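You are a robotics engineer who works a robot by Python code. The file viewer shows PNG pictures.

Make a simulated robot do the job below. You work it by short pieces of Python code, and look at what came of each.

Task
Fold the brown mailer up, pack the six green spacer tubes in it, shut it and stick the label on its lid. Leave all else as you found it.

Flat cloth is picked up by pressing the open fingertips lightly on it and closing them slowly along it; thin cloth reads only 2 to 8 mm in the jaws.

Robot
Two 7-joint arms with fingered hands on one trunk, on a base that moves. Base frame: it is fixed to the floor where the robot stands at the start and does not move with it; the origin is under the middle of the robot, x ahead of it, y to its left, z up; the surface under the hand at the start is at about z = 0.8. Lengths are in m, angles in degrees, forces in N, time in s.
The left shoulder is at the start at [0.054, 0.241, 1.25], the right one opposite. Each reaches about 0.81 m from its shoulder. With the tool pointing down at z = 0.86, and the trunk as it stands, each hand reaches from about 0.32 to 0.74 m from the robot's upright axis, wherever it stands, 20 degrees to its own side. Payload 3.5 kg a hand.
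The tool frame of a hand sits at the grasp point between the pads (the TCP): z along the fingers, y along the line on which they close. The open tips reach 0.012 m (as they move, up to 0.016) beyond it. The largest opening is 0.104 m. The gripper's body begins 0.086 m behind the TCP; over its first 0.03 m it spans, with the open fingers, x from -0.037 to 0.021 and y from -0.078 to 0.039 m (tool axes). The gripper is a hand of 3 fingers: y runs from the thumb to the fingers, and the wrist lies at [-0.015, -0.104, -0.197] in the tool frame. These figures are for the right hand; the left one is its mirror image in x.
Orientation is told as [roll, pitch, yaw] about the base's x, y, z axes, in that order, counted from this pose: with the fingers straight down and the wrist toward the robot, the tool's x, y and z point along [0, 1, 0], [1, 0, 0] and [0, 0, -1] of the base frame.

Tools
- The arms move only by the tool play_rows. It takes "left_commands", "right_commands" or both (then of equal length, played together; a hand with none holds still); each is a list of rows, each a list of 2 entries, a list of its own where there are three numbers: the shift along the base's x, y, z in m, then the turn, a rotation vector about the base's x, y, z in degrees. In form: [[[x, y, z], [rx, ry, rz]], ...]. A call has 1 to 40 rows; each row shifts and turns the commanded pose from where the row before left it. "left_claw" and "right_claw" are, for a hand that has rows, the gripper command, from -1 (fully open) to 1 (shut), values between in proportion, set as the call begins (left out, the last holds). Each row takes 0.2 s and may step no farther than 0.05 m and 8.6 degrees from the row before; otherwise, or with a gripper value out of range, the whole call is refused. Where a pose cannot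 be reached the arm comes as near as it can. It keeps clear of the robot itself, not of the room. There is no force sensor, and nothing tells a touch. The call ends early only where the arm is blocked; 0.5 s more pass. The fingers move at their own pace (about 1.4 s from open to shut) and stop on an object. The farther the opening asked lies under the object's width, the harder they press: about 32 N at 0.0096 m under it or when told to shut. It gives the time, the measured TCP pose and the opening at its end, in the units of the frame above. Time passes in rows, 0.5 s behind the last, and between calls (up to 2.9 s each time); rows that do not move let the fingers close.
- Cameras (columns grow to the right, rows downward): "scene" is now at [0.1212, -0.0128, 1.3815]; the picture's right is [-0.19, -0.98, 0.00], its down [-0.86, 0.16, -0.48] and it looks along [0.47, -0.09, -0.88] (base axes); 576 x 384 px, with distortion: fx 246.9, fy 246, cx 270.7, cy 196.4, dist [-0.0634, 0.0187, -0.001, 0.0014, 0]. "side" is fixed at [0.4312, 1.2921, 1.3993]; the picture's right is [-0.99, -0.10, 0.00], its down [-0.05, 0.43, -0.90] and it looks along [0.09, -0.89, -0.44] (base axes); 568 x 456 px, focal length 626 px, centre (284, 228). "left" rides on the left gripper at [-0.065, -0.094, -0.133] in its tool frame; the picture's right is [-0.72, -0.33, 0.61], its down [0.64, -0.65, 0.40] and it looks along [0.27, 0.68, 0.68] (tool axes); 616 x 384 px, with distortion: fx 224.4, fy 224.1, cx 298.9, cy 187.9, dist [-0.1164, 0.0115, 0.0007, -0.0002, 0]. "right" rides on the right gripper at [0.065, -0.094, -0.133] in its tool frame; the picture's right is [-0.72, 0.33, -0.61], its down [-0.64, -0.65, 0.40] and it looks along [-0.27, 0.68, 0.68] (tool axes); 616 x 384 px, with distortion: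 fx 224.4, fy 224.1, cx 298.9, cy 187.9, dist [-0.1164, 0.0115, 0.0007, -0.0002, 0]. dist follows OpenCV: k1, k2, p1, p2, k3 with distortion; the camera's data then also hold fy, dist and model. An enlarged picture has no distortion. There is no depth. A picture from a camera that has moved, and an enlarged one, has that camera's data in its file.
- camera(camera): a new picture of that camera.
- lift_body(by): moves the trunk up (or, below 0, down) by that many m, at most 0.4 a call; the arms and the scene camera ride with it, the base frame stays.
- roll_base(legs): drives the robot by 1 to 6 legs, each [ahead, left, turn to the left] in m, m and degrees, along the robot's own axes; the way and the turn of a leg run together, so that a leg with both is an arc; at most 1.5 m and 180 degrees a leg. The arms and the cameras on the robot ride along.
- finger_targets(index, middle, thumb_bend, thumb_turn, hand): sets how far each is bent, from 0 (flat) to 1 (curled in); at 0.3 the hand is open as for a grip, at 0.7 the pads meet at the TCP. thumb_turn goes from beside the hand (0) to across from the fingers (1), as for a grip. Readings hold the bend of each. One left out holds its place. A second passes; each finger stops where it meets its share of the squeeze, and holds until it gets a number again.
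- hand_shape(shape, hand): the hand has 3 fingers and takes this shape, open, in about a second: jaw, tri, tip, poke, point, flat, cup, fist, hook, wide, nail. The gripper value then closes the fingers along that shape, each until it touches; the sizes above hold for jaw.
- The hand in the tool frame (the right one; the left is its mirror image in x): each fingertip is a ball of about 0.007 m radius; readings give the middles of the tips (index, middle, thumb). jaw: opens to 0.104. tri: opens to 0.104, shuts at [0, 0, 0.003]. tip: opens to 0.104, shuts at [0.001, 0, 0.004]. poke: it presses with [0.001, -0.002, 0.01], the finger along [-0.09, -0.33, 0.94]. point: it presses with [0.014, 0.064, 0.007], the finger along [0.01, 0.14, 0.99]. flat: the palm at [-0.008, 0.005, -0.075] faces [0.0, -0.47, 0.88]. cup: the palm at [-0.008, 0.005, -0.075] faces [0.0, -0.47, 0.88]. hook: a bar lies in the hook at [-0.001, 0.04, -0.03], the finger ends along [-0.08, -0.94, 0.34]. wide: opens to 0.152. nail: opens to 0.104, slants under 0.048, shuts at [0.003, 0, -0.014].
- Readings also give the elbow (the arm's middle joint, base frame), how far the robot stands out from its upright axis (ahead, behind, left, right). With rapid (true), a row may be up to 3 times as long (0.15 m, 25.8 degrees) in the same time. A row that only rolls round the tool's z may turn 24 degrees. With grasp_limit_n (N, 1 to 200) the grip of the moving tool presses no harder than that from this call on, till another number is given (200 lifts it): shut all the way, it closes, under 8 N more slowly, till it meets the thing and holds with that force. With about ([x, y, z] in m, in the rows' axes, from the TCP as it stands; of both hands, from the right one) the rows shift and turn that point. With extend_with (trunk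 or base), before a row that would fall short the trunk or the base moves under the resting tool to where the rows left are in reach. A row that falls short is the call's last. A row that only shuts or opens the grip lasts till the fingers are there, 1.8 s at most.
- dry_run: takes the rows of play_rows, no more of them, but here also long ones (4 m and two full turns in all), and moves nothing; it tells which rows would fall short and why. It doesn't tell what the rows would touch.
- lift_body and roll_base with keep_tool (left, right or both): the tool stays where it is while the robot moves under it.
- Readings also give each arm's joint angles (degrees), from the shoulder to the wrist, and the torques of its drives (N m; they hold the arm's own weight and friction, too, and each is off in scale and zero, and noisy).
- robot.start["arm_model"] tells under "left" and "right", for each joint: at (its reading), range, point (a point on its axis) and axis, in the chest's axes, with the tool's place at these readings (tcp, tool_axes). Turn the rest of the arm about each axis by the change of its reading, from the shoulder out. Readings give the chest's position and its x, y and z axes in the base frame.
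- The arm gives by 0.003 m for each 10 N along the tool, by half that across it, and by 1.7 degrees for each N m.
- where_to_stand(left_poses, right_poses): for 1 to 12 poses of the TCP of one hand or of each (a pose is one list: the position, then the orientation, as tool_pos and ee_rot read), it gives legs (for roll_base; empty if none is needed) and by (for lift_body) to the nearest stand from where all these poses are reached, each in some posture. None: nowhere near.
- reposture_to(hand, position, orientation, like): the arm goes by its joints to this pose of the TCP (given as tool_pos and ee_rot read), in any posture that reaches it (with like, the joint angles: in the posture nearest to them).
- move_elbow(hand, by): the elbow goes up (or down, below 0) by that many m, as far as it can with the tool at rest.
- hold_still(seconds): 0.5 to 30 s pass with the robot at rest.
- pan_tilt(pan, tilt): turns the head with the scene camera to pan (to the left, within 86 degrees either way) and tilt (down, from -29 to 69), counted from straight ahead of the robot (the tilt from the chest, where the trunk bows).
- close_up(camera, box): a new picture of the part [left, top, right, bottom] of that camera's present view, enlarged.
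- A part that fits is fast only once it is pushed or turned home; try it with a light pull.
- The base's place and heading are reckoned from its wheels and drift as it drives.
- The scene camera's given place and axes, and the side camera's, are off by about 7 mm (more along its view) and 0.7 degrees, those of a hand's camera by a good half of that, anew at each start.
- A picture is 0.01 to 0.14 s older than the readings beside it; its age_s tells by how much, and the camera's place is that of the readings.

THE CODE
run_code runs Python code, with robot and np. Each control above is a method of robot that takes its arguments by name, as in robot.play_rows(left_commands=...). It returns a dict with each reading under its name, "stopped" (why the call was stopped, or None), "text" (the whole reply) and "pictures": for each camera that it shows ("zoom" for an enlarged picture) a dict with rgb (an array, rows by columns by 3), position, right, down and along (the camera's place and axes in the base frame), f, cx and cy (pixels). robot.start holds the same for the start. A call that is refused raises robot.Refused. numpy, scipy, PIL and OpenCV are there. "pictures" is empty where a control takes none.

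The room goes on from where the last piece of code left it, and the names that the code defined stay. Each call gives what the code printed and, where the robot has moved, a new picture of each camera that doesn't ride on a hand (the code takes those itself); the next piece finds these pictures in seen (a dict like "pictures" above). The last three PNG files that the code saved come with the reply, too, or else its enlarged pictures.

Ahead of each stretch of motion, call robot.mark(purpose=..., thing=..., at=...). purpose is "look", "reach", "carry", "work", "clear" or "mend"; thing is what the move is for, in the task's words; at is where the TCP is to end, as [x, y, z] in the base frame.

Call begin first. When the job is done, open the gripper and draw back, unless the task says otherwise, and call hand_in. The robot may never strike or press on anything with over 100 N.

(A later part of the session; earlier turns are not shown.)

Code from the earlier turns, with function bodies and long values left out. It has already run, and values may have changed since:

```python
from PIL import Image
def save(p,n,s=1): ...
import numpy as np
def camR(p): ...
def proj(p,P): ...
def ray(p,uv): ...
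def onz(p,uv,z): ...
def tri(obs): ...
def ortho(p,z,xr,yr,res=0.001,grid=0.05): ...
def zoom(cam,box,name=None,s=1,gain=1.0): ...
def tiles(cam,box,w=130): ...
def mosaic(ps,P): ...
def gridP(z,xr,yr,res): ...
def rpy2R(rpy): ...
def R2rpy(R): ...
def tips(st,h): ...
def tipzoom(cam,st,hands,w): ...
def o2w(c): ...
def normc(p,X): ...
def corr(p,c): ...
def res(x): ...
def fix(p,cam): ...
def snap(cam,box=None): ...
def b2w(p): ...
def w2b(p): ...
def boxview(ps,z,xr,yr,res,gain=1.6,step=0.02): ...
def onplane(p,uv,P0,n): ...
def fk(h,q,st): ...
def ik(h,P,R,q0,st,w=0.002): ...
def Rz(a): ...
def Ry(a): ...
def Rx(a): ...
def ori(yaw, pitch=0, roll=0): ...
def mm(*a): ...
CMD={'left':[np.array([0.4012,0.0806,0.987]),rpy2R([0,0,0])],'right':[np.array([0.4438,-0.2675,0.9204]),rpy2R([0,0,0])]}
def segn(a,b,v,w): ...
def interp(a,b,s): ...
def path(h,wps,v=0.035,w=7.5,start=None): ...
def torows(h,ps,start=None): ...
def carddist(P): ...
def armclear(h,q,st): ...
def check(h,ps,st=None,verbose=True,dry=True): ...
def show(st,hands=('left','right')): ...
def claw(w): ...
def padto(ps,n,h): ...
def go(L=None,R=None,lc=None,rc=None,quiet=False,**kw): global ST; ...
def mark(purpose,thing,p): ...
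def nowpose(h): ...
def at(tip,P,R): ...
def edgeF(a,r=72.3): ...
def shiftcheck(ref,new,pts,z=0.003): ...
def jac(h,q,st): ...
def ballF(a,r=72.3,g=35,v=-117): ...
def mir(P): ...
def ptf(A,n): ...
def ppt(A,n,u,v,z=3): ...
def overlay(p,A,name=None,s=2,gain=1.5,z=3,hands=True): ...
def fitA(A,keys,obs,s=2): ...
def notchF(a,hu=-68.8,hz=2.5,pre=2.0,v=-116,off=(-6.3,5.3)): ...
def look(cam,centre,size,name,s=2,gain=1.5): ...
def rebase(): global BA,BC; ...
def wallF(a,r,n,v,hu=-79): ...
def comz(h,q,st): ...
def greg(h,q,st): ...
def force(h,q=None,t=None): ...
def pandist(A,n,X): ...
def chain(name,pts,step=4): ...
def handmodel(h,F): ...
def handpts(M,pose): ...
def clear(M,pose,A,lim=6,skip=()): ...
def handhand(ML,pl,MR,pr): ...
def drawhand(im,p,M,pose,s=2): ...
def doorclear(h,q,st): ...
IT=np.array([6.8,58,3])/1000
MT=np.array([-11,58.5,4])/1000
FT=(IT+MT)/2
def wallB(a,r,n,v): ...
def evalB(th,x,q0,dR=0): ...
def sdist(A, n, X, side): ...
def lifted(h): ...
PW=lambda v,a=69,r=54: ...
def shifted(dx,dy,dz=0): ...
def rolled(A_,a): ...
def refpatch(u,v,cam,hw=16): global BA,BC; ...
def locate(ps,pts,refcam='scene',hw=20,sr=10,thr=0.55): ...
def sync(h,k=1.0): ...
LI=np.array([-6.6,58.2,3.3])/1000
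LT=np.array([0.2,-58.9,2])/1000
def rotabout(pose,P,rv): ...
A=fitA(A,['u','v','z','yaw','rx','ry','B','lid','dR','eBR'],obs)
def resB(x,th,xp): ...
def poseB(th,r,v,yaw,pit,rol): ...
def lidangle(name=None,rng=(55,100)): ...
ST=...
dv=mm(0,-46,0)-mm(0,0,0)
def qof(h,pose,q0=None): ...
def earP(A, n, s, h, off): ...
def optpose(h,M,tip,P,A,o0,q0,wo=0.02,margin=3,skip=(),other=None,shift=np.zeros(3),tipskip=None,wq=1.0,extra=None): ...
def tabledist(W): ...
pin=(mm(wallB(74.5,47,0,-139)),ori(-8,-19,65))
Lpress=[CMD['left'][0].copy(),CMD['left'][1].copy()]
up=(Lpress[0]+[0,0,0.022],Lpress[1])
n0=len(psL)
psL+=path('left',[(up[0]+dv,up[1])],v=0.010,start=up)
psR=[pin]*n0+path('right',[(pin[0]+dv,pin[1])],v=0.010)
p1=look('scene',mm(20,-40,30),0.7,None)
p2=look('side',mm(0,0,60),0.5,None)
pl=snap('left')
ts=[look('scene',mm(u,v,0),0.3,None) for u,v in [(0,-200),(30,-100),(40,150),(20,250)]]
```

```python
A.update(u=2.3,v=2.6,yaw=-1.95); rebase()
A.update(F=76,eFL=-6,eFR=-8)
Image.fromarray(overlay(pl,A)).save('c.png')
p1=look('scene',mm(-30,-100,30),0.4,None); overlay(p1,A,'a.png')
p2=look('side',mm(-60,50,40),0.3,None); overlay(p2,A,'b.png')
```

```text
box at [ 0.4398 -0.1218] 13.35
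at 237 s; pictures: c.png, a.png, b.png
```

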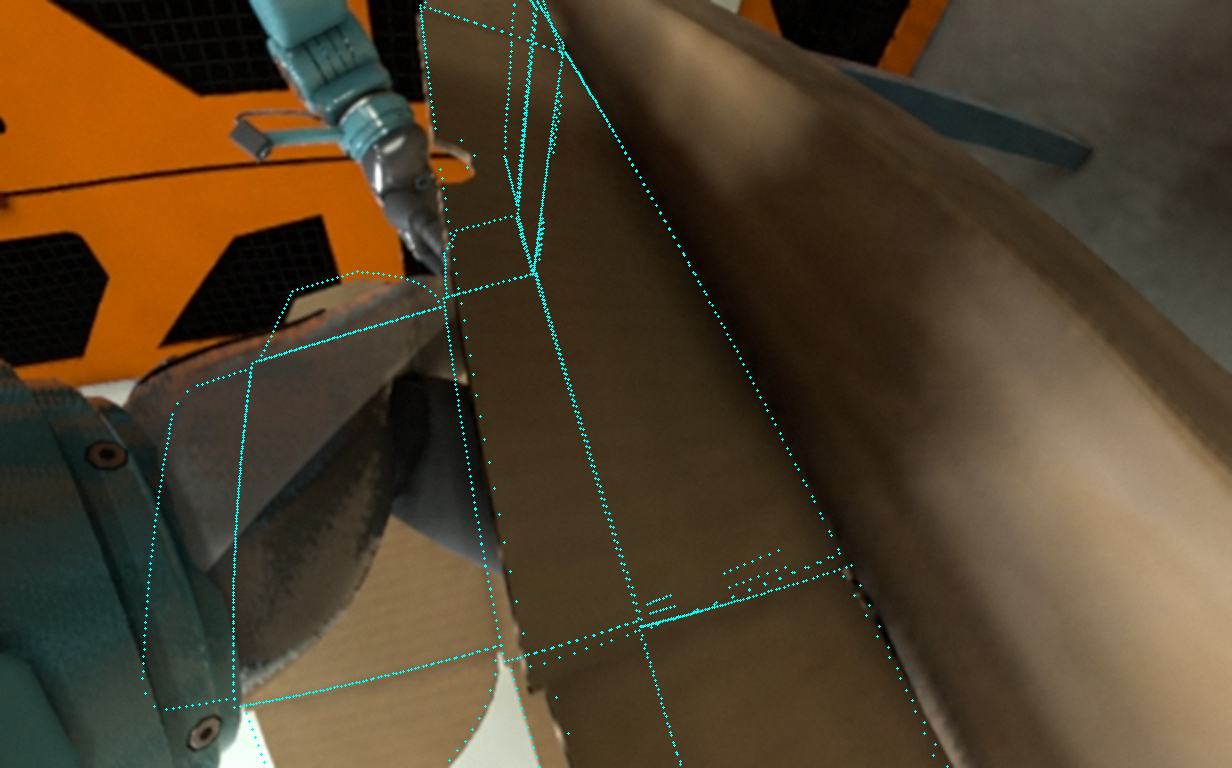

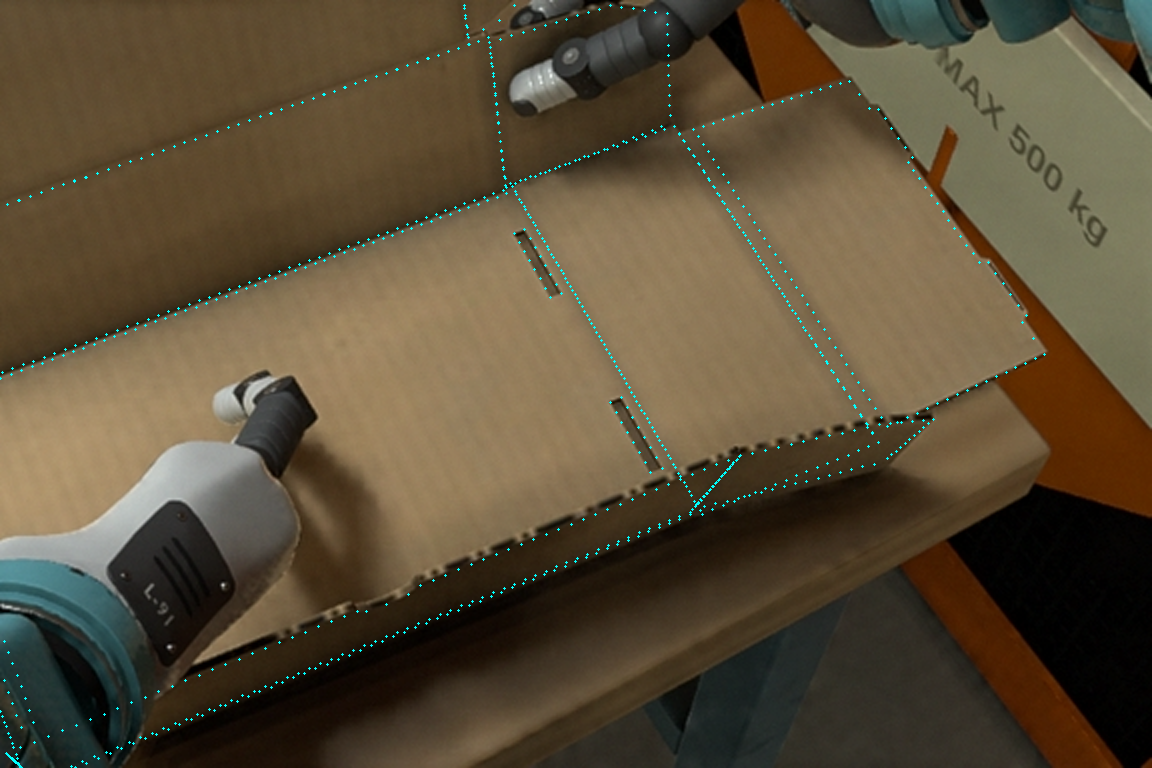

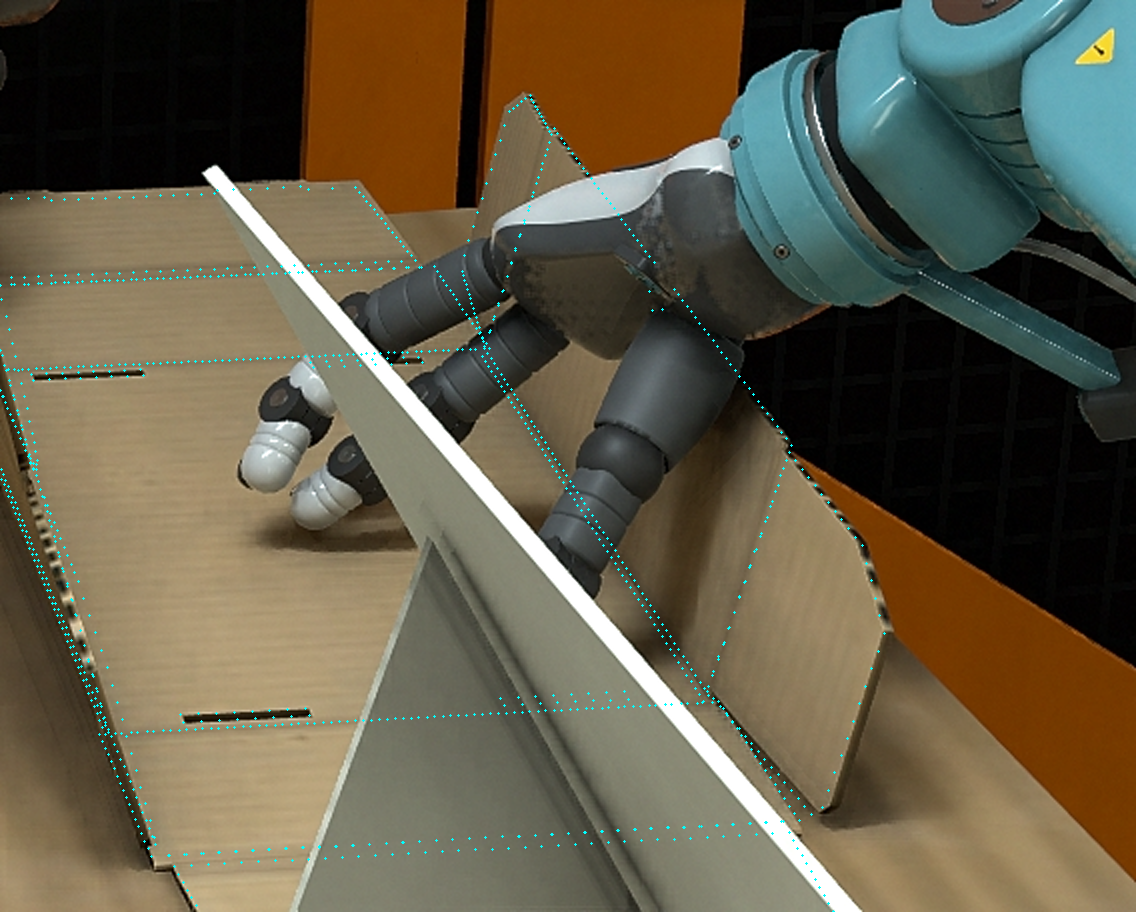

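```python
print(IT,MT,FT,LI,LT)
A.update(F=76.5,eFL=-10,eFR=-10,eBR=0)
MRo=handmodel('right','open'); MLo=handmodel('left','open')
Lp=(Lpress[0]+dv+(mm(0,-4,0)-mm(0,0,0)),Lpress[1]); Lact=(Lp[0]+[0,0,0.012],Lp[1])
print(clear(MLo,Lact,A))
THo=np.array([0,-0.059,0.002])
q=np.array(ST['right_joint angles']); o=(-10,-19,65); planB=[]
for phi,s in [(0,46),(30,50),(60,52),(90,52),(115,52),(140,52)]:
    B=dict(A); B['eBR']=phi
    o,pose,q,e,c=optpose('right',MRo,FT,earP(B,'eBR',s,36,8),B,o,q,other=(MLo,Lact),tipskip=['eBR'])
    planB.append(pose); print(phi,o.round(),q.round(),round(c,1),clear(MRo,pose,B,lim=4),(w2b(pose[0])*1000).round(),round(doorclear('right',q,ST),2))
o=(-20,15,60); planF=[]
for phi,s in [(-12,46),(30,50),(60,52),(90,52),(115,52),(140,52)]:
    B=dict(A); B['eBR']=70; B['eFR']=phi
    o,pose,q,e,c=optpose('right',MRo,THo,earP(B,'eFR',s,36,8.2),B,o,q,other=(MLo,Lact),tipskip=['eFR'])
    planF.append(pose); print(phi,o.round(),q.round(),round(c,1),clear(MRo,pose,B,lim=4),(w2b(pose[0])*1000).round(),round(doorclear('right',q,ST),2))
```

```text
[0.0068 0.058  0.003 ] [-0.011   0.0585  0.004 ] [-0.0021  0.0583  0.0035] [-0.0066  0.0582  0.0033] [ 0.0002 -0.0589  0.002 ]
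{'index/base': -4.8, 'thumb/base': -0.7, 'palm/F': -0.9, 'thumb/F': 0.9, 'thumb/oL': 0.2, 'index/table': -1.8, 'thumb/table': 2.3}
0 [-12.  11.  72.] [ 22.  10.   7.  50. 101. -64. -40.] 134.6 {'index/eBR': -7.5, 'middle/eBR': -0.2, 'thumb/oR': 2.6, 'wrist/table': 0.2} [  41. -159.   25.] 0.13
30 [  3. -11.  84.] [ 34.  17.  -1.  37.  98. -81. -16.] 21.0 {'index/eBR': -0.1, 'middle/eBR': 2.1} [  16. -177.   54.] 0.07
60 [  3. -11.  84.] [ 25.  18.  -0.  53.  98. -79.  -9.] 0.0 {'index/eBR': 0.0, 'middle/eBR': 2.0} [  -7. -163.   61.] 0.09
90 [  3. -11.  84.] [ 19.  17.  -0.  63.  98. -76.  -5.] 0.0 {'index/eBR': 0.4, 'middle/eBR': 1.6} [ -18. -138.   64.] 0.11
115 [  3. -11.  84.] [ 17.  15.  -1.  66.  96. -74.  -3.] 0.0 {'index/eBR': 0.9, 'middle/eBR': 1.1} [ -17. -115.   64.] 0.13
140 [  1. -13.  82.] [ 16.  13.  -3.  70.  92. -69.   1.] 0.4 {'index/eBR': 1.0, 'middle/eBR': 1.0} [ -7. -93.  62.] 0.16
-12 [-36.  23.  66.] [-11.  -4.  24.  96.  96. -49. -42.] 7.1 {'thumb/eFR': -0.0} [ -63. -199.   55.] 0.19
30 [-36.  23.  66.] [ -6.  -3.  22.  94.  93. -47. -38.] 0.0 {'thumb/eFR': 0.0} [ -29. -204.   64.] 0.18
60 [-36.  23.  66.] [ -3.  -4.  20.  93.  89. -44. -37.] 0.0 {'thumb/eFR': 0.0} [  -6. -190.   69.] 0.19
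90 [-36.  23.  66.] [ -3.  -7.  17.  94.  86. -42. -36.] 0.0 {'thumb/eFR': 0.0} [   6. -165.   72.] 0.22
115 [-36.  23.  66.] [ -5.  -9.  16.  96.  84. -40. -37.] 0.0 {'thumb/eFR': 0.0} [   5. -142.   72.] 0.24
140 [-34.  21.  65.] [ -7. -10.  14.  98.  83. -41. -36.] 0.2 {'thumb/eFR': -0.0} [  -4. -121.   68.] 0.26
at 237 s; pictures: none, as the robot has not moved
```

```python
def earpose(M,tip,A,n,s,h,o,parts,pen=0):
    off=8
    for _ in range(4):
        pose=at(tip,mm(earP(A,n,s,h,off)),ori(*o)); X=handpts(M,pose); k=np.isin(M[0],parts)
        d=(sdist(A,n,X[k],-1)-M[2][k]).min(); off-=d+pen
    return at(tip,mm(earP(A,n,s,h,off)),ori(*o))
q=np.array(ST['right_joint angles']); planB=[]
for phi,s,o in [(0,34,(-6,-19,67)),(25,46,(-8,-19,68)),(55,52,(-10,-19,68)),(85,52,(-12,-19,68)),(115,52,(-14,-19,68)),(140,52,(-16,-19,68))]:
    B=dict(A); B['eBR']=phi
    pose=earpose(MRo,FT,B,'eBR',s,38,o,['index','middle']); q,e=qof('right',pose,q)
    planB.append(pose); print(phi,q.round(),round(e,1),clear(MRo,pose,B,lim=6),(w2b(pose[0])*1000).round(),round(doorclear('right',q,ST),2),handhand(MLo,Lact,MRo,pose))
```

```text
0 [ 32.  20. -13.  58.  84. -64.   9.] 0.0 {'index/eBR': -0.1} [  61. -153.   53.] 0.12 131.2
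25 [ 23.  24. -10.  71.  85. -63.  15.] 0.0 {'index/eBR': -0.0, 'middle/eBR': 4.2} [  27. -164.   62.] 0.11 141.8
55 [ 15.  25.  -9.  83.  83. -61.  21.] 0.0 {'index/eBR': -0.0, 'middle/eBR': 3.1} [   0. -153.   70.] 0.13 136.8
85 [ 10.  25.  -9.  92.  78. -57.  27.] 0.0 {'index/eBR': 0.0, 'middle/eBR': 4.4} [ -13. -129.   74.] 0.16 117.8
115 [  7.  22. -10.  96.  72. -54.  33.] 0.0 {'index/eBR': -0.0, 'middle/eBR': 4.7} [-14. -99.  74.] 0.19 89.0
140 [  7.  19. -12.  97.  66. -52.  37.] 0.0 {'index/eBR': 0.0, 'middle/eBR': 4.1} [ -3. -77.  71.] 0.22 63.0
at 237 s; pictures: none, as the robot has not moved
```

```python
psL=path('left',[Lp],v=0.007)
check('left',psL)
mark('work','floor of the mailer',Lp[0])
go(L=psL)
psR=path('right',[(planB[0][0],planB[0][1],0.005)]+planB[1:],v=0.014,w=4)
check('right',psR)
mark('work','back right ear of the mailer',psR[-1][0])
go(R=psR,rc=-1)
print(force('right'),force('left'))
B=dict(A); B['eBR']=140
p1=look('scene',mm(30,-100,30),0.4,None); overlay(p1,B,'a.png')
p2=look('side',mm(30,-100,60),0.35,None); overlay(p2,B,'b.png')
```

```text
left n 4 q [ 25.  24. -72. 107. -21. -60.   9.] err 0.0 card clear 0.160 elbow [0.16 0.23 0.98]
   dry: every row is in reach
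left 
left tcp(box) [-10.5  65.    9. ] dev [0.2 0.5 9. ] rotdev [-1.1 -1.1 -0.1] w 0.101 jaw [0.31, 0.3, 0.25, 0.98]
    tips(box) [[5.9, 8.3, 7.9], [16.8, 10.0, 16.3], [-23.5, 124.4, 9.2]] q [24.6, 25.1, -71.6, 108.5, -21.8, -59.7, 9.6]
right n 22 q [  8.  19. -13.  97.  66. -51.  37.] err 0.0 card clear 0.401 elbow [ 0.09 -0.44  0.97]
   dry: every row is in reach
right 
right tcp(box) [ -3.4 -77.3  69.4] dev [ 0.  -0.6 -1.9] rotdev [-0.3 -0.2  0. ] w 0.0959 jaw [0.35, 0.3, 0.34, 0.97]
    tips(box) [[46.4, -85.0, 56.9], [46.7, -91.7, 38.9], [-56.8, -59.9, 87.7]] q [8.4, 21.5, -15.4, 96.9, 67.4, -48.9, 38.2]
[-1.   0.2  0.7] [ -2.9   2.9 -14.9]
at 245 s; pictures: scene, side, a.png, b.png
```

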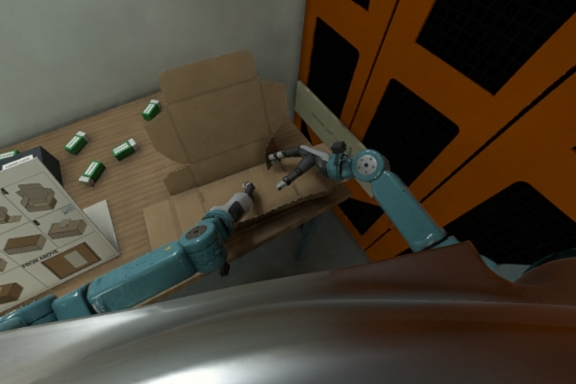

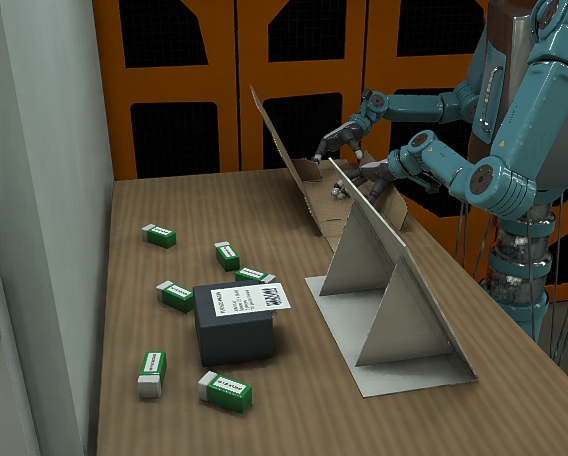

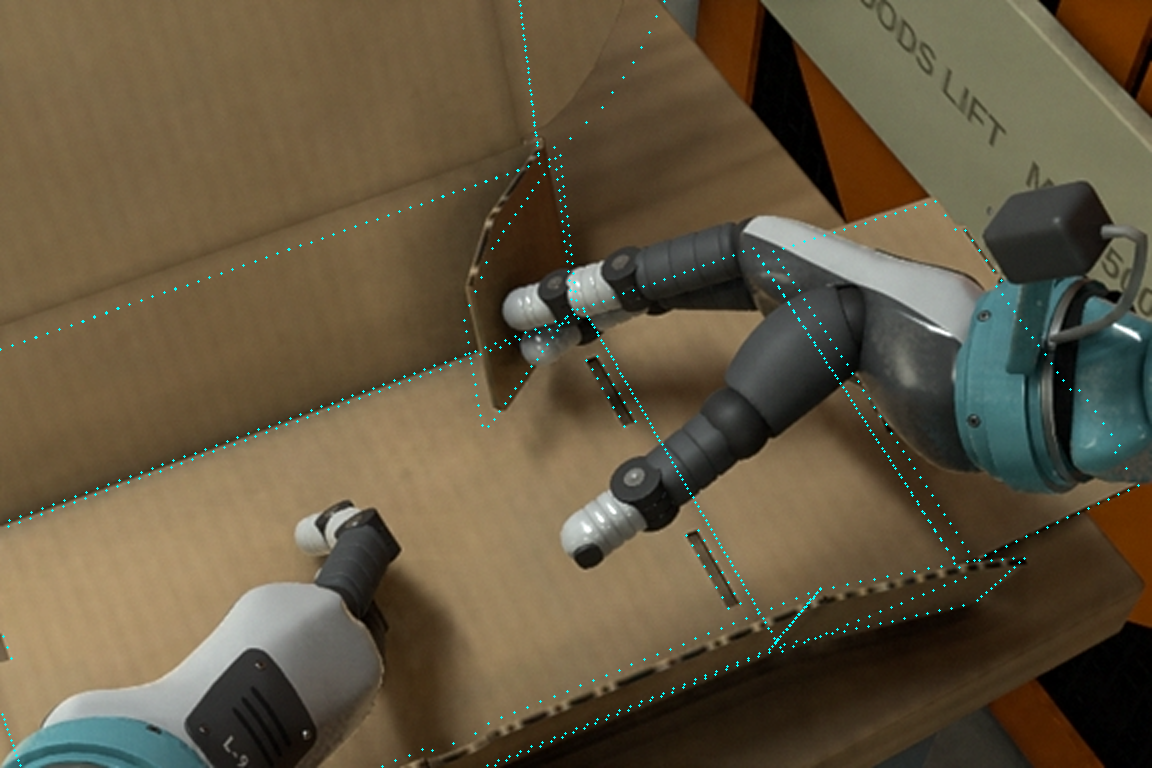

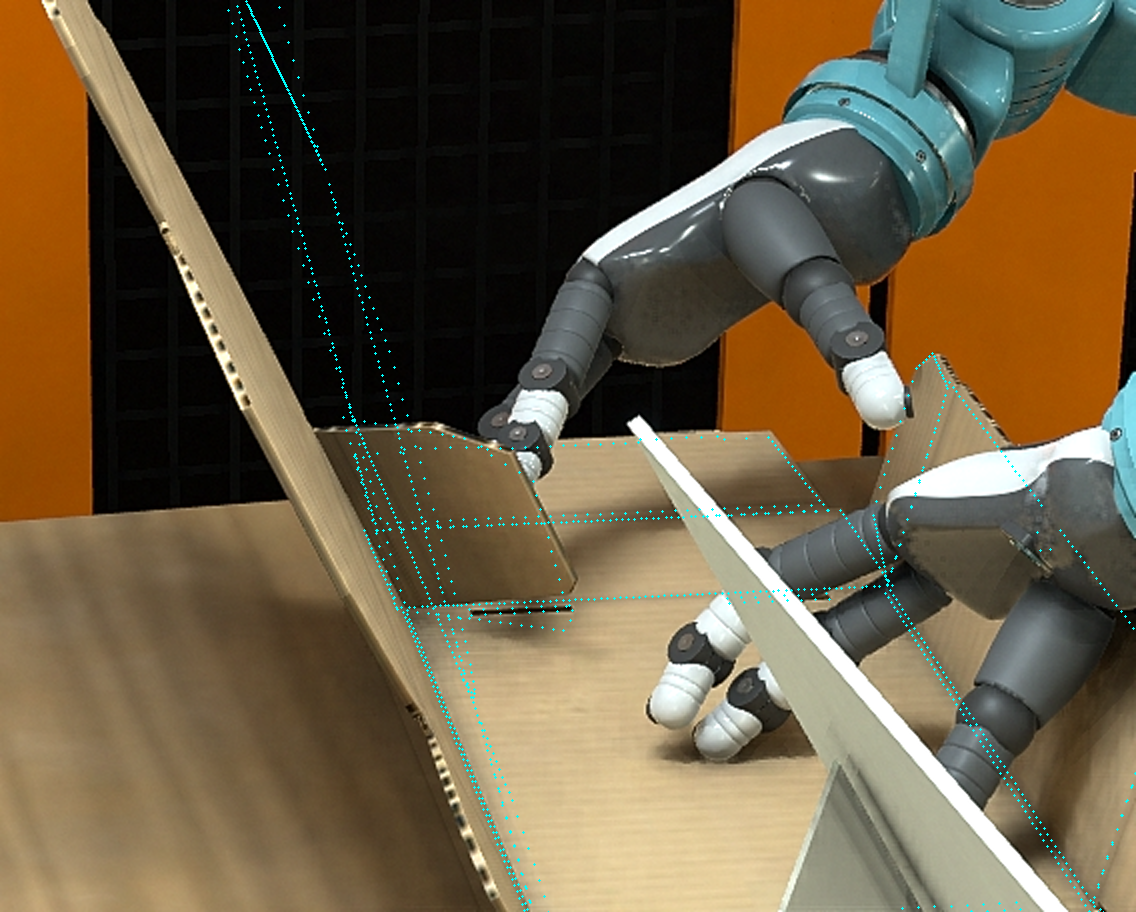

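```python
B=dict(A); B['eBR']=65
planF=[]; q=np.array(ST['right_joint angles'])
for phi,s,o in [(-16,44,(-30,18,62)),(20,48,(-30,18,62)),(55,52,(-28,18,62)),(85,52,(-26,18,62)),(115,52,(-24,16,62)),(145,52,(-22,14,62))]:
    B['eFR']=phi
    pose=earpose(MRo,THo,B,'eFR',s,36,o,['thumb']); q,e=qof('right',pose,q)
    planF.append(pose); print(phi,q.round(),round(e,1),clear(MRo,pose,B,lim=8),(w2b(pose[0])*1000).round(),round(doorclear('right',q,ST),2),handhand(MLo,Lact,MRo,pose))
w1=at(THo,mm(-85,-172,98),ori(-20,-2,65)); w2=at(THo,mm(-122,-170,78),ori(-28,12,63)); w3=at(THo,mm(-119,-168,50),ori(-30,17,62))
ps=path('right',[planB[4],planB[3],(planB[2][0],planB[2][1]),(w1[0],w1[1],.025),(w2[0],w2[1],.025),w3,planF[0]],v=0.016,w=6)
B=dict(A); B['eBR']=65
for p in ps[5:]: print(clear(MRo,p,B,lim=6),end=' ')
check('right',ps+path('right',planF[1:],start=planF[0]))
```

```text
-16 [-12.   6.  15.  98.  94. -43. -32.] 0.0 {'thumb/eFR': 0.0} [ -63. -191.   50.] 0.18 173.9
20 [ -7.   7.  14.  95.  91. -42. -28.] 0.0 {'thumb/eFR': -0.0} [ -33. -200.   57.] 0.17 168.2
55 [ -2.   8.  11.  93.  88. -42. -25.] 0.0 {'thumb/eFR': -0.0} [  -3. -188.   64.] 0.17 148.7
85 [ -0.   7.   8.  92.  85. -41. -23.] 0.0 {'thumb/eFR': 0.0} [  12. -163.   68.] 0.19 122.6
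115 [ -0.   5.   5.  94.  80. -41. -19.] 0.0 {'index/eBR': 6.7, 'thumb/eFR': -0.0} [  13. -134.   66.] 0.21 95.8
145 [ -2.   4.   3.  96.  77. -41. -16.] 0.0 {'index/eBR': 7.3, 'middle/eBR': -7.5, 'thumb/eFR': 0.0} [   2. -108.   61.] 0.23 77.7
{} {} {} {} {} {} {} {} {} {} {} {} right n 22 q [ -2.  10.  -3.  96.  81. -35. -15.] err 0.0 card clear 0.414 elbow [ 0.04 -0.4   0.95]
   dry: every row is in reach
right
at 245 s; pictures: scene, side
```

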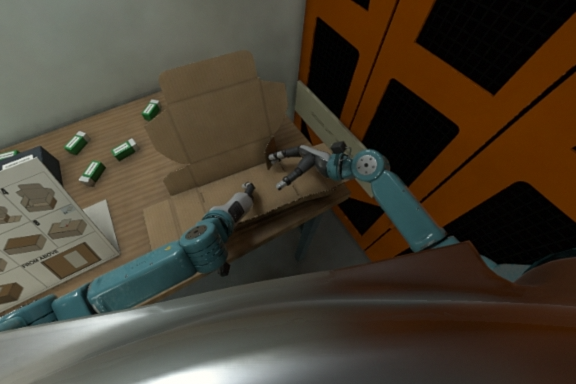

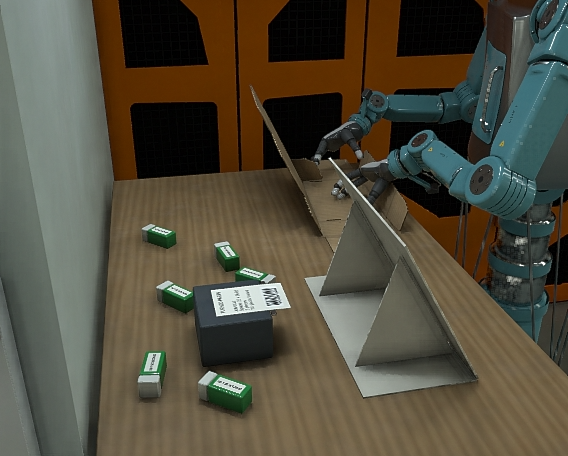

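```python
mark('reach','front right ear of the mailer',ps[-1][0])
go(R=ps)
B=dict(A); B['eBR']=65
p1=look('scene',mm(0,-130,30),0.4,None); overlay(p1,B,'a.png')
p2=look('side',mm(30,-100,60),0.35,None); overlay(p2,B,'b.png')
```

```text
right tcp(box) [ -62.5 -190.7   49.3] dev [ 0.1  0.1 -0.9] rotdev [-0.  -0.1  0.2] w 0.0981 jaw [0.3, 0.3, 0.34, 0.97]
    tips(box) [[-11.6, -212.7, 71.9], [-11.9, -222.6, 57.1], [-110.0, -161.4, 30.0]] q [-13.2, 12.1, 9.6, 97.6, 100.1, -36.6, -33.4]
at 252 s; pictures: scene, side, a.png, b.png
```

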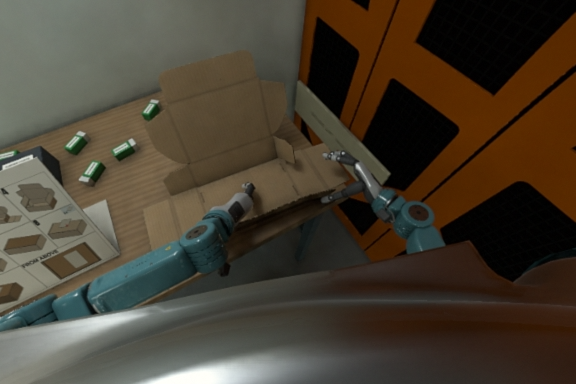

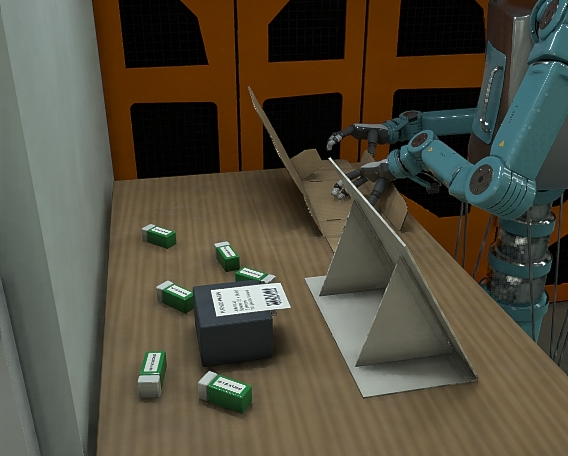

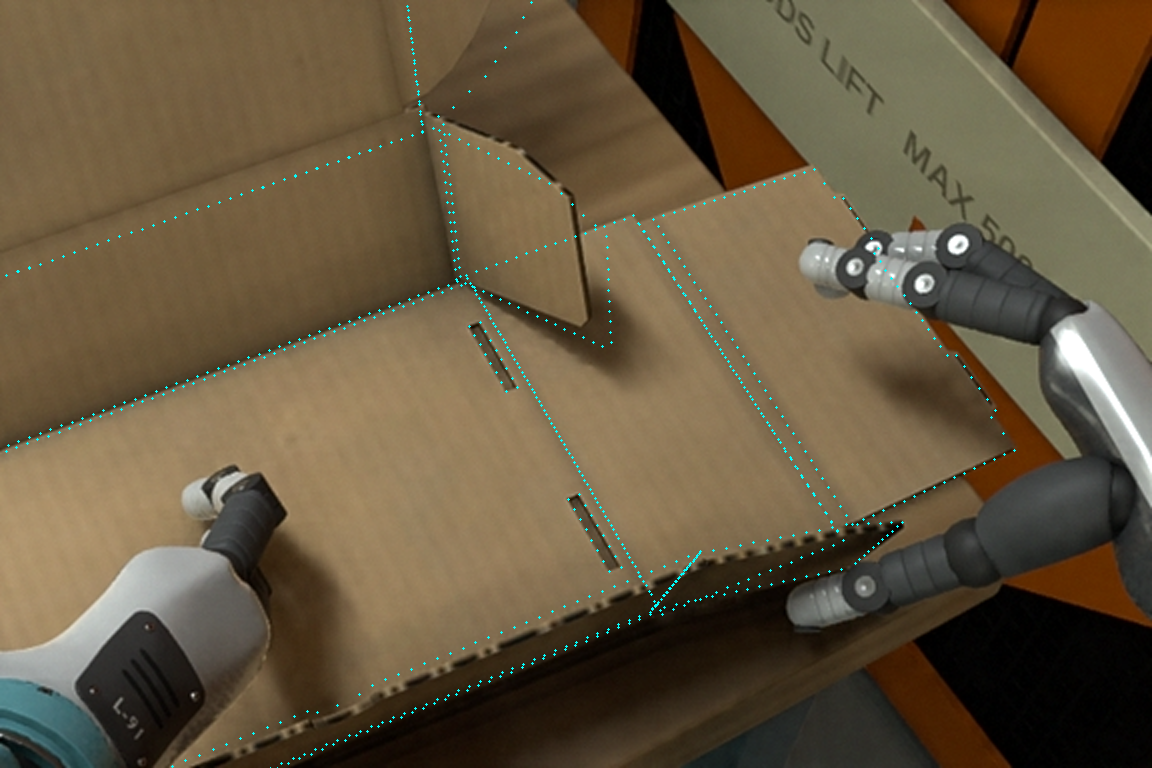

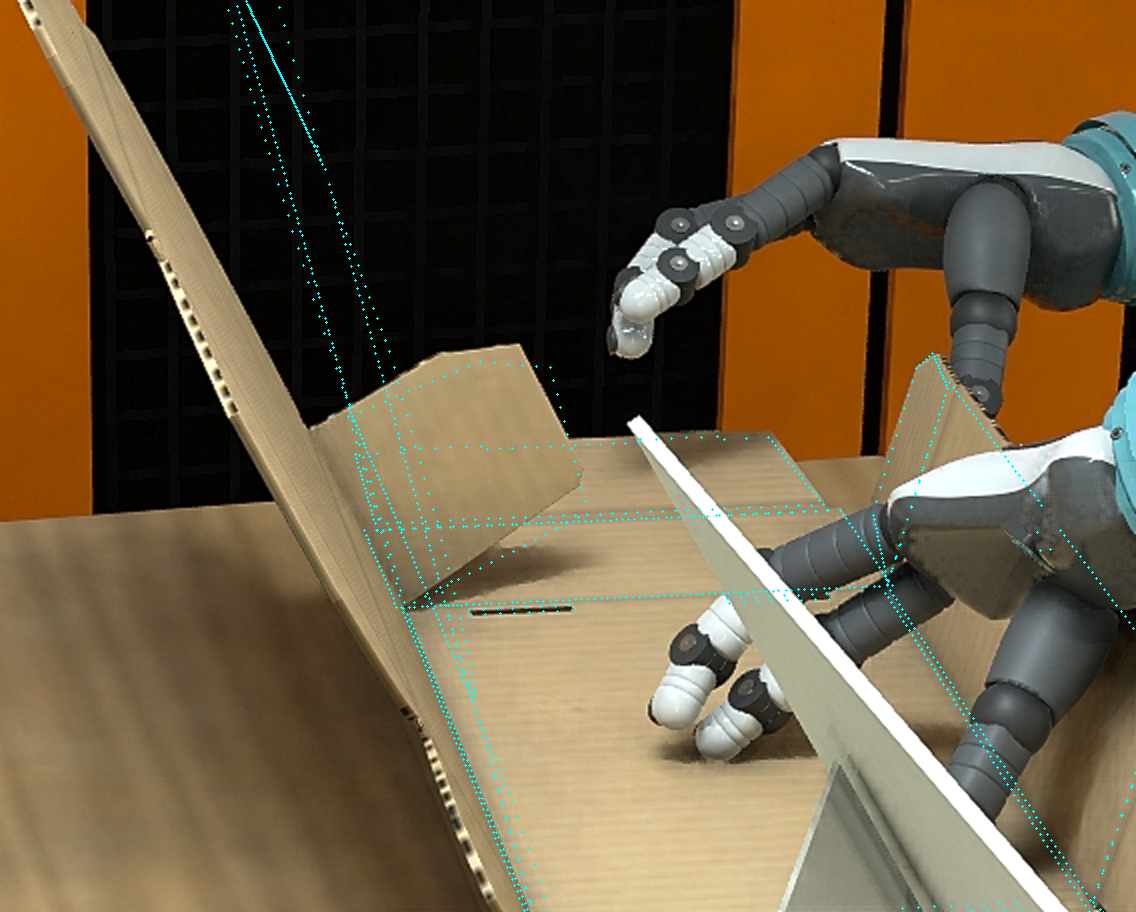

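```python
A=fitA(A,['B','eBR'],[(p1,'eBR',(133.4,-196.4),(572,193)),(p1,'eBR',(146,-172.4),(523,152)),(p2,'eBR',(133.4,-196.4),(519,345)),(p2,'eBR',(146,-172.4),(441,354))])
B=dict(A)
B['eFR']=140; planF[-1]=earpose(MRo,THo,B,'eFR',52,36,(-22,24,62),['thumb']); print(clear(MRo,planF[-1],B,lim=8))
B['eFR']=115; planF[-2]=earpose(MRo,THo,B,'eFR',52,36,(-24,21,62),['thumb']); print(clear(MRo,planF[-2],B,lim=8))
ps=path('right',planF[1:],v=0.014,w=4)
check('right',ps)
mark('work','front right ear of the mailer',ps[-1][0])
go(R=ps)
B['eFR']=135
p1=look('scene',mm(-20,-110,30),0.4,None); overlay(p1,B,'a.png')
p2=look('side',mm(-30,-100,60),0.35,None); overlay(p2,B,'b.png')
```

```text
{'B': 63.4, 'eBR': 70.7} res [2.  1.1 1.1 0.7]
{'middle/eBR': -2.1, 'thumb/eFR': 0.0}
{'index/eBR': 7.9, 'thumb/eFR': -0.0}
right n 14 q [ -3.   8.  -1.  94.  95. -35. -36.] err 0.0 card clear 0.424 elbow [ 0.04 -0.39  0.95]
   dry: every row is in reach
right 
right tcp(box) [   2.5 -112.1   71.2] dev [ 1.2 -1.7  0.3] rotdev [-0.1  0.   0.2] w 0.0931 jaw [0.3, 0.3, 0.38, 0.97]
    tips(box) [[53.6, -125.8, 99.3], [56.0, -136.3, 85.1], [-43.0, -91.5, 49.3]] q [-2.5, 12.3, -4.9, 93.7, 99.3, -31.0, -36.7]
at 260 s; pictures: scene, side, a.png, b.png
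```

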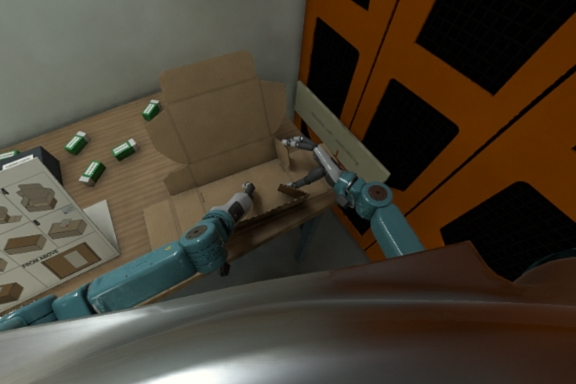

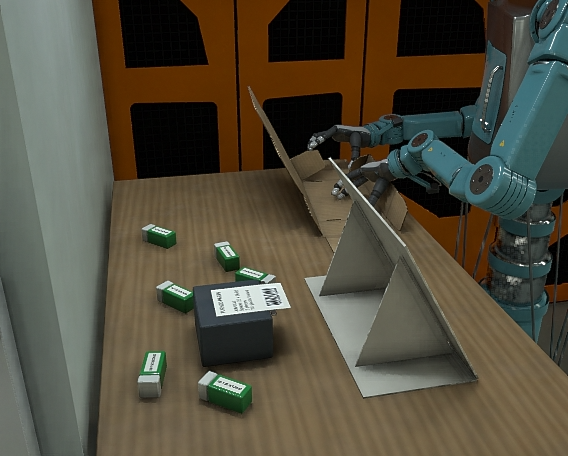

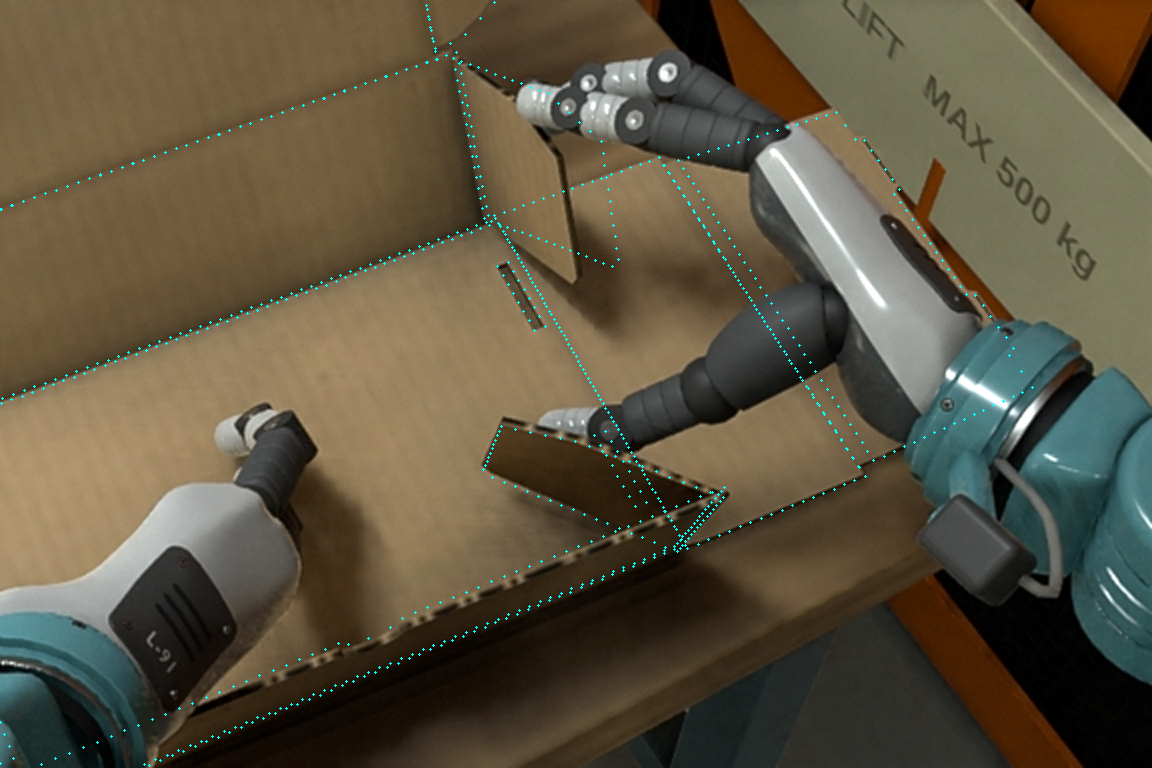

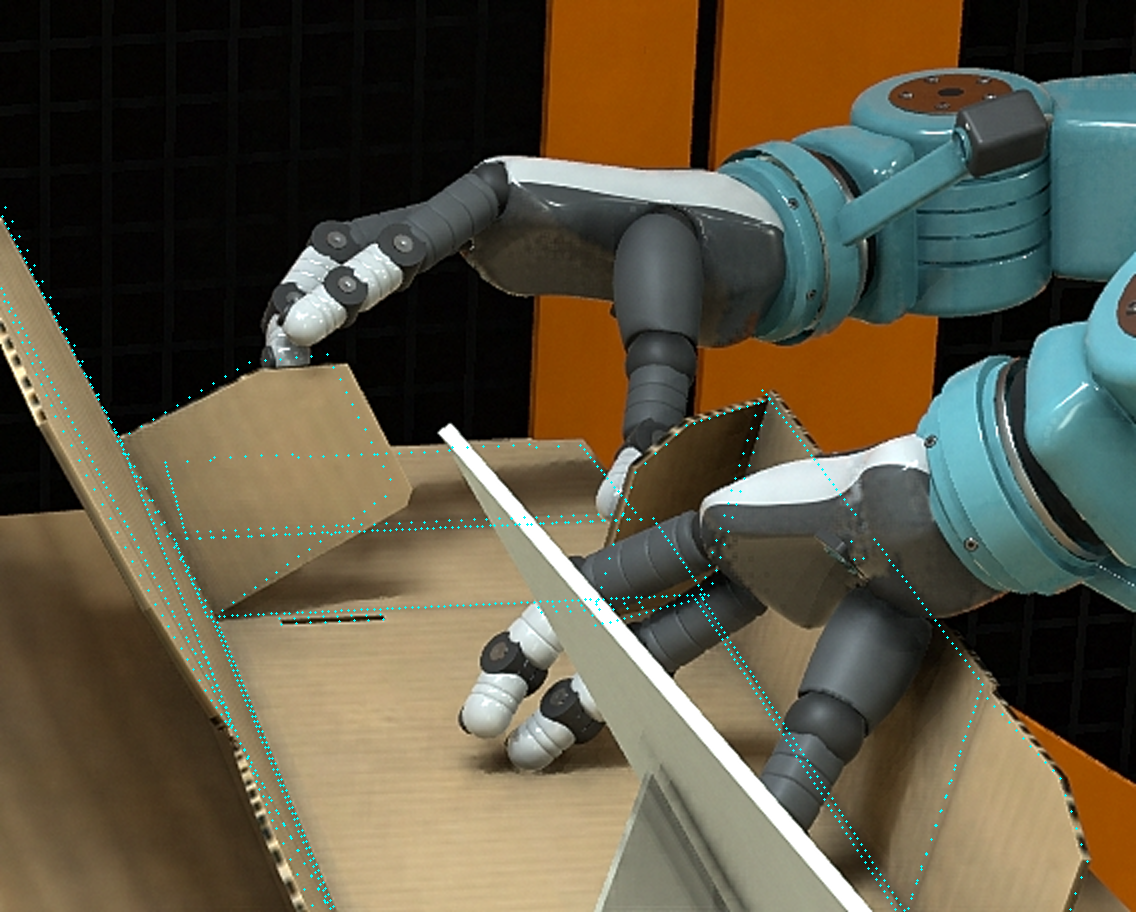

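```python
ST=robot.hold_still(seconds=12)
print((w2b(np.array([[0.396,-0.388,.8],[1.034,-0.178,.8],[0.092,0.524,.8]]))*1000).round())
def sideP(al,rho,off,u,sv=-1):
    c,s=np.cos(np.radians(al)),np.sin(np.radians(al)); n=-(off+1.5)
    return np.array([u,sv*(125.5+rho*c-n*s),1.5+rho*s+n*c])
def tclear(M,pose): return round(float((tabledist(b2w(handpts(M,pose)/1000))*1000-M[2]).min()),1)
def clr(M,pose,A,lim=6): 
    d={k:v for k,v in clear(M,pose,A,lim).items() if 'table' not in k}; t=tclear(M,pose)
    if t<lim: d['table']=t
    return d
A.update(F=75,eFR=75,eBR=78)
q=np.array(ST['right_joint angles']); planS=[]
o=(-24,18,70)
pre=[at(THo,mm(-42,-255,32),ori(-25,18,66)),at(THo,mm(-40,-297,12),ori(*o)),at(THo,mm(-40,-296,-14),ori(*o)),at(THo,mm(-40,-262,-16),ori(*o))]
for p in pre:
    q,e=qof('right',p,q); print(q.round(),round(e,1),clr(MRo,p,A,10),round(doorclear('right',q,ST),2))
for al,rho,o in [(4,135,(-24,18,70)),(20,127,(-24,18,70)),(38,108,(-22,16,70)),(55,85,(-20,14,70)),(72,68,(-18,12,70)),(90,62,(-16,10,68)),(107,62,(-16,10,64))]:
    B=dict(A); B['oR']=al
    p=at(THo,mm(sideP(al,rho,8.2,-30 if al>30 else -38)),ori(*o)); planS.append(p)
    q,e=qof('right',p,q); print(al,q.round(),round(e,1),clr(MRo,p,B,10),round(doorclear('right',q,ST),2))
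ps=path('right',[planF[4],planF[3],planF[2],(*pre[0],.025),(*pre[1],.02),pre[2],pre[3]],v=0.014,w=5)
check('right',ps+path('right',planS,start=pre[3]))
```

```text
[[-104. -249.    0.]
 [ 565. -192.    0.]
 [-189.  709.    0.]]
[ 11.  22.   8.  65. 114. -52. -42.] 0.0 {} 0.06
[ 26.  24.  10.  33. 119. -68. -56.] 0.0 {} 0.01
[ 37.  23.  17.  11. 110. -74. -68.] 4.4 {} 0.02
[ 40.  22.  13.   2. 114. -76. -74.] 4.2 {'thumb/iR': -3.6} 0.04
4 [ 42.  22.   5.   2. 122. -78. -73.] 11.8 {'thumb/iR': -7.8, 'table': 9.4} 0.03
20 [ 44.  23.   1.   2. 125. -81. -71.] 31.0 {'thumb/iR': -3.4} 0.03
38 [ 47.  21. -13.   2. 134. -83. -67.] 45.9 {'index/iR': 5.3, 'thumb/iR': 0.0} 0.04
55 [ 47.  18. -22.   2. 141. -83. -66.] 55.0 {'thumb/oR': 6.5, 'thumb/sR': 1.8, 'thumb/iR': 0.0} 0.06
72 [ 47.  15. -25.   2. 142. -82. -65.] 57.9 {'thumb/eFR': 6.2, 'thumb/oR': 0.0, 'thumb/sR': 1.3, 'thumb/iR': 5.8} 0.09
90 [ 48.  14. -29.   2. 142. -81. -63.] 63.8 {'thumb/eFR': -8.5, 'thumb/oR': -0.0, 'thumb/sR': 5.3} 0.1
107 [ 49.  12. -31.   2. 142. -79. -65.] 75.4 {'thumb/eFR': -9.2, 'thumb/oR': 0.0, 'thumb/sR': 5.3} 0.11
right n 30 q [ 49.  12. -32.   2. 143. -79. -65.] err 75.4 card clear 0.434 elbow [ 0.27 -0.4   1.05]
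   dry: right hand would fall short: row 17 (row 17: the arm is stretched; short by 0.009 m and 0.0 degrees; another posture of the arm reaches the last pose; with extend_with the robot looks for a place from which the rows are in reach)
right
at 277 s; pictures: scene, side
```

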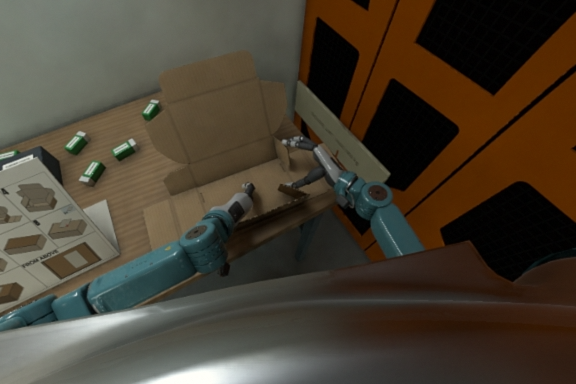

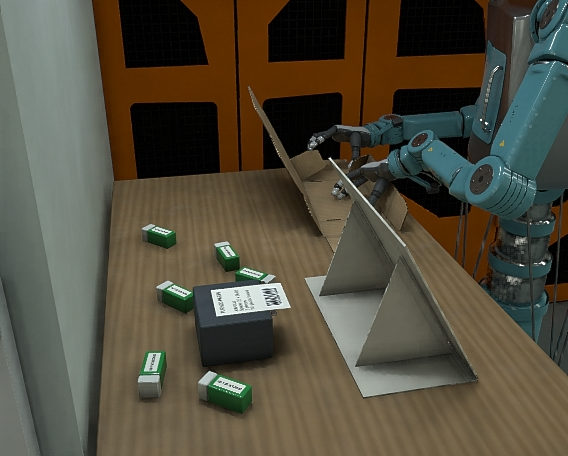

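```python
def sidepose(M,tip,A,al,rho,u,o,parts,sv=-1,pen=0):
    B=dict(A); S='R' if sv<0 else 'L'; B['o'+S]=al; off=8
    for _ in range(4):
        pose=at(tip,mm(sideP(al,rho,off,u,sv)),ori(*o)); X=handpts(M,pose); k=np.isin(M[0],parts)
        d=min((sdist(B,n+S,X[k],-1)-M[2][k]).min() for n in 'osi'); off-=d+pen
    return at(tip,mm(sideP(al,rho,off,u,sv)),ori(*o)),off
for o in [(-20,-45,80),(-30,-45,80),(-30,-55,75),(-15,-55,70),(-40,-50,85),(-25,-35,80)]:
    for u in (20,):
        p,off=sidepose(MRo,IT,A,0,134,u,o,['index','middle']); q,e=qof('right',p)
        p0=(p[0]+mm(0,-36,-3)-mm(0,0,0),p[1]); q0,e0=qof('right',p0,q)
        print(o,round(off,1),q.round(),q0.round(),round(e0,1),clr(MRo,p,A,12),round(doorclear('right',q0,ST),2),(w2b(p[0]+p[1]@THo)*1000).round())
```

```text
(-20, -45, 80) 17.3 [ 18.  35. -14.  63. 101. -61.  32.] [ 23.  35. -13.  51. 103. -66.  25.] 0.0 {'index/iR': -2.0, 'table': 10.9} 0.01 [ -63. -232.   61.]
(-30, -45, 80) 18.5 [  9.  35. -12.  74.  98. -48.  42.] [ 13.  35. -10.  66. 101. -54.  36.] 0.0 {'index/iR': -1.9, 'table': 8.9} 0.04 [ -57. -218.   60.]
(-30, -55, 75) 19.1 [ 17.  36. -14.  70.  92. -60.  53.] [ 21.  36. -13.  61.  95. -64.  47.] 0.0 {'index/iR': -2.1, 'table': 9.1} 0.02 [ -44. -226.   73.]
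(-15, -55, 70) 19.2 [ 35.  33. -20.  47.  90. -79.  34.] [ 44.  31. -21.  28.  89. -82.  22.] 0.0 {'index/iR': -1.8} -0.02 [ -50. -244.   73.]
(-40, -50, 85) 19.2 [  2.  27.  -3.  83.  84. -43.  60.] [  5.  28.  -0.  76.  89. -47.  54.] 0.0 {'index/iR': -1.9, 'table': 5.1} 0.08 [ -43. -209.   66.]
(-25, -35, 80) 17.4 [ 10.  33. -10.  69. 105. -50.  23.] [ 14.  34.  -9.  59. 107. -56.  17.] 0.0 {'index/iR': -2.2, 'table': 11.1} 0.03 [ -71. -219.   44.]
at 277 s; pictures: none, as the robot has not moved
```

```python
q=np.array(ST['right_joint angles']); planS=[]
o=(-38,-46,84); U=22
pre=[at(IT,mm(U,-262,62),ori(-30,-15,74)),at(IT,mm(U,-303,22),ori(-37,-40,82)),at(IT,mm(U,-299,-13),ori(*o)),at(IT,mm(U,-258,-17),ori(*o))]
for p in pre:
    q,e=qof('right',p,q); print(q.round(),round(e,1),clr(MRo,p,A,12),round(doorclear('right',q,ST),2))
for al,rho,o in [(8,131,(-38,-46,84)),(22,130,(-34,-44,82)),(38,126,(-28,-40,80)),(55,120,(-20,-34,78)),(72,112,(-12,-26,76)),(90,104,(-6,-18,74)),(108,100,(-2,-10,70))]:
    B=dict(A); B['oR']=al; B['eFR']=B['eBR']=max(78,al+5)
    p,off=sidepose(MRo,IT,B,al,rho,U,o,['index','middle']); planS.append(p)
    q,e=qof('right',p,q); print(al,round(off,1),q.round(),round(e,1),clr(MRo,p,B,14),round(doorclear('right',q,ST),2),(w2b(p[0]+p[1]@THo)*1000).round())
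ps=path('right',[planF[4],planF[3],planF[2],(*pre[0],.025),(*pre[1],.02),pre[2],pre[3]],v=0.014,w=6)
for p in ps[6:]: print(clr(MRo,p,A,8),end=' ')
check('right',ps+path('right',planS,start=pre[3]))
```

```text
[ -2.  35.  -4.  91.  99. -36.  19.] 0.0 {} 0.1
[  3.  39.  -8.  83. 100. -39.  46.] 0.0 {} 0.07
[  6.  36. -10.  76. 101. -40.  47.] 0.0 {} 0.07
[  3.  35. -13.  82.  96. -35.  53.] 0.0 {'index/iR': -4.2, 'table': 5.0} 0.11
8 16.8 [  3.  37. -13.  86.  93. -34.  58.] 0.0 {'index/iR': -0.0, 'table': 4.7} 0.11 [ -47. -206.   81.]
22 11.0 [  3.  42. -13.  92.  92. -38.  61.] 0.0 {'index/iR': -0.0} 0.1 [ -53. -203.  115.]
38 7.0 [  5.  45. -14.  97.  93. -42.  59.] 0.0 {'index/iR': 0.0, 'middle/iR': 8.9} 0.11 [ -62. -188.  143.]
55 7.0 [  8.  45. -15.  98.  95. -46.  51.] 0.0 {'index/iR': -0.0, 'middle/iR': 8.0} 0.11 [ -73. -169.  155.]
72 7.0 [ 10.  42. -16.  97.  97. -50.  38.] 0.0 {'index/iR': -0.0, 'thumb/iR': 3.0, 'middle/iR': 6.6} 0.12 [ -84. -148.  151.]
90 7.0 [ 11.  38. -17.  96.  98. -51.  26.] 0.0 {'middle/oR': 10.9, 'middle/sR': 6.2, 'index/iR': 0.0, 'thumb/iR': 8.2, 'middle/iR': 3.4} 0.14 [ -91. -125.  136.]
108 7.4 [ 11.  35. -19.  95.  96. -50.  15.] 0.0 {'middle/oR': 4.9, 'middle/sR': 0.7, 'index/iR': 0.4, 'middle/iR': -0.0} 0.16 [ -94. -102.  114.]
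{} {} {} {} {} {} {} {} {} {} {} {} {} {} {} {} {} {'index/iR': 1.6} {'index/iR': -4.2, 'table': 5.0} right n 38 q [ 11.  34. -19.  95.  96. -51.  15.] err 0.0 card clear 0.434 elbow [ 0.11 -0.51  1.  ]
   dry: every row is in reach
right
at 279 s; pictures: scene, side
```

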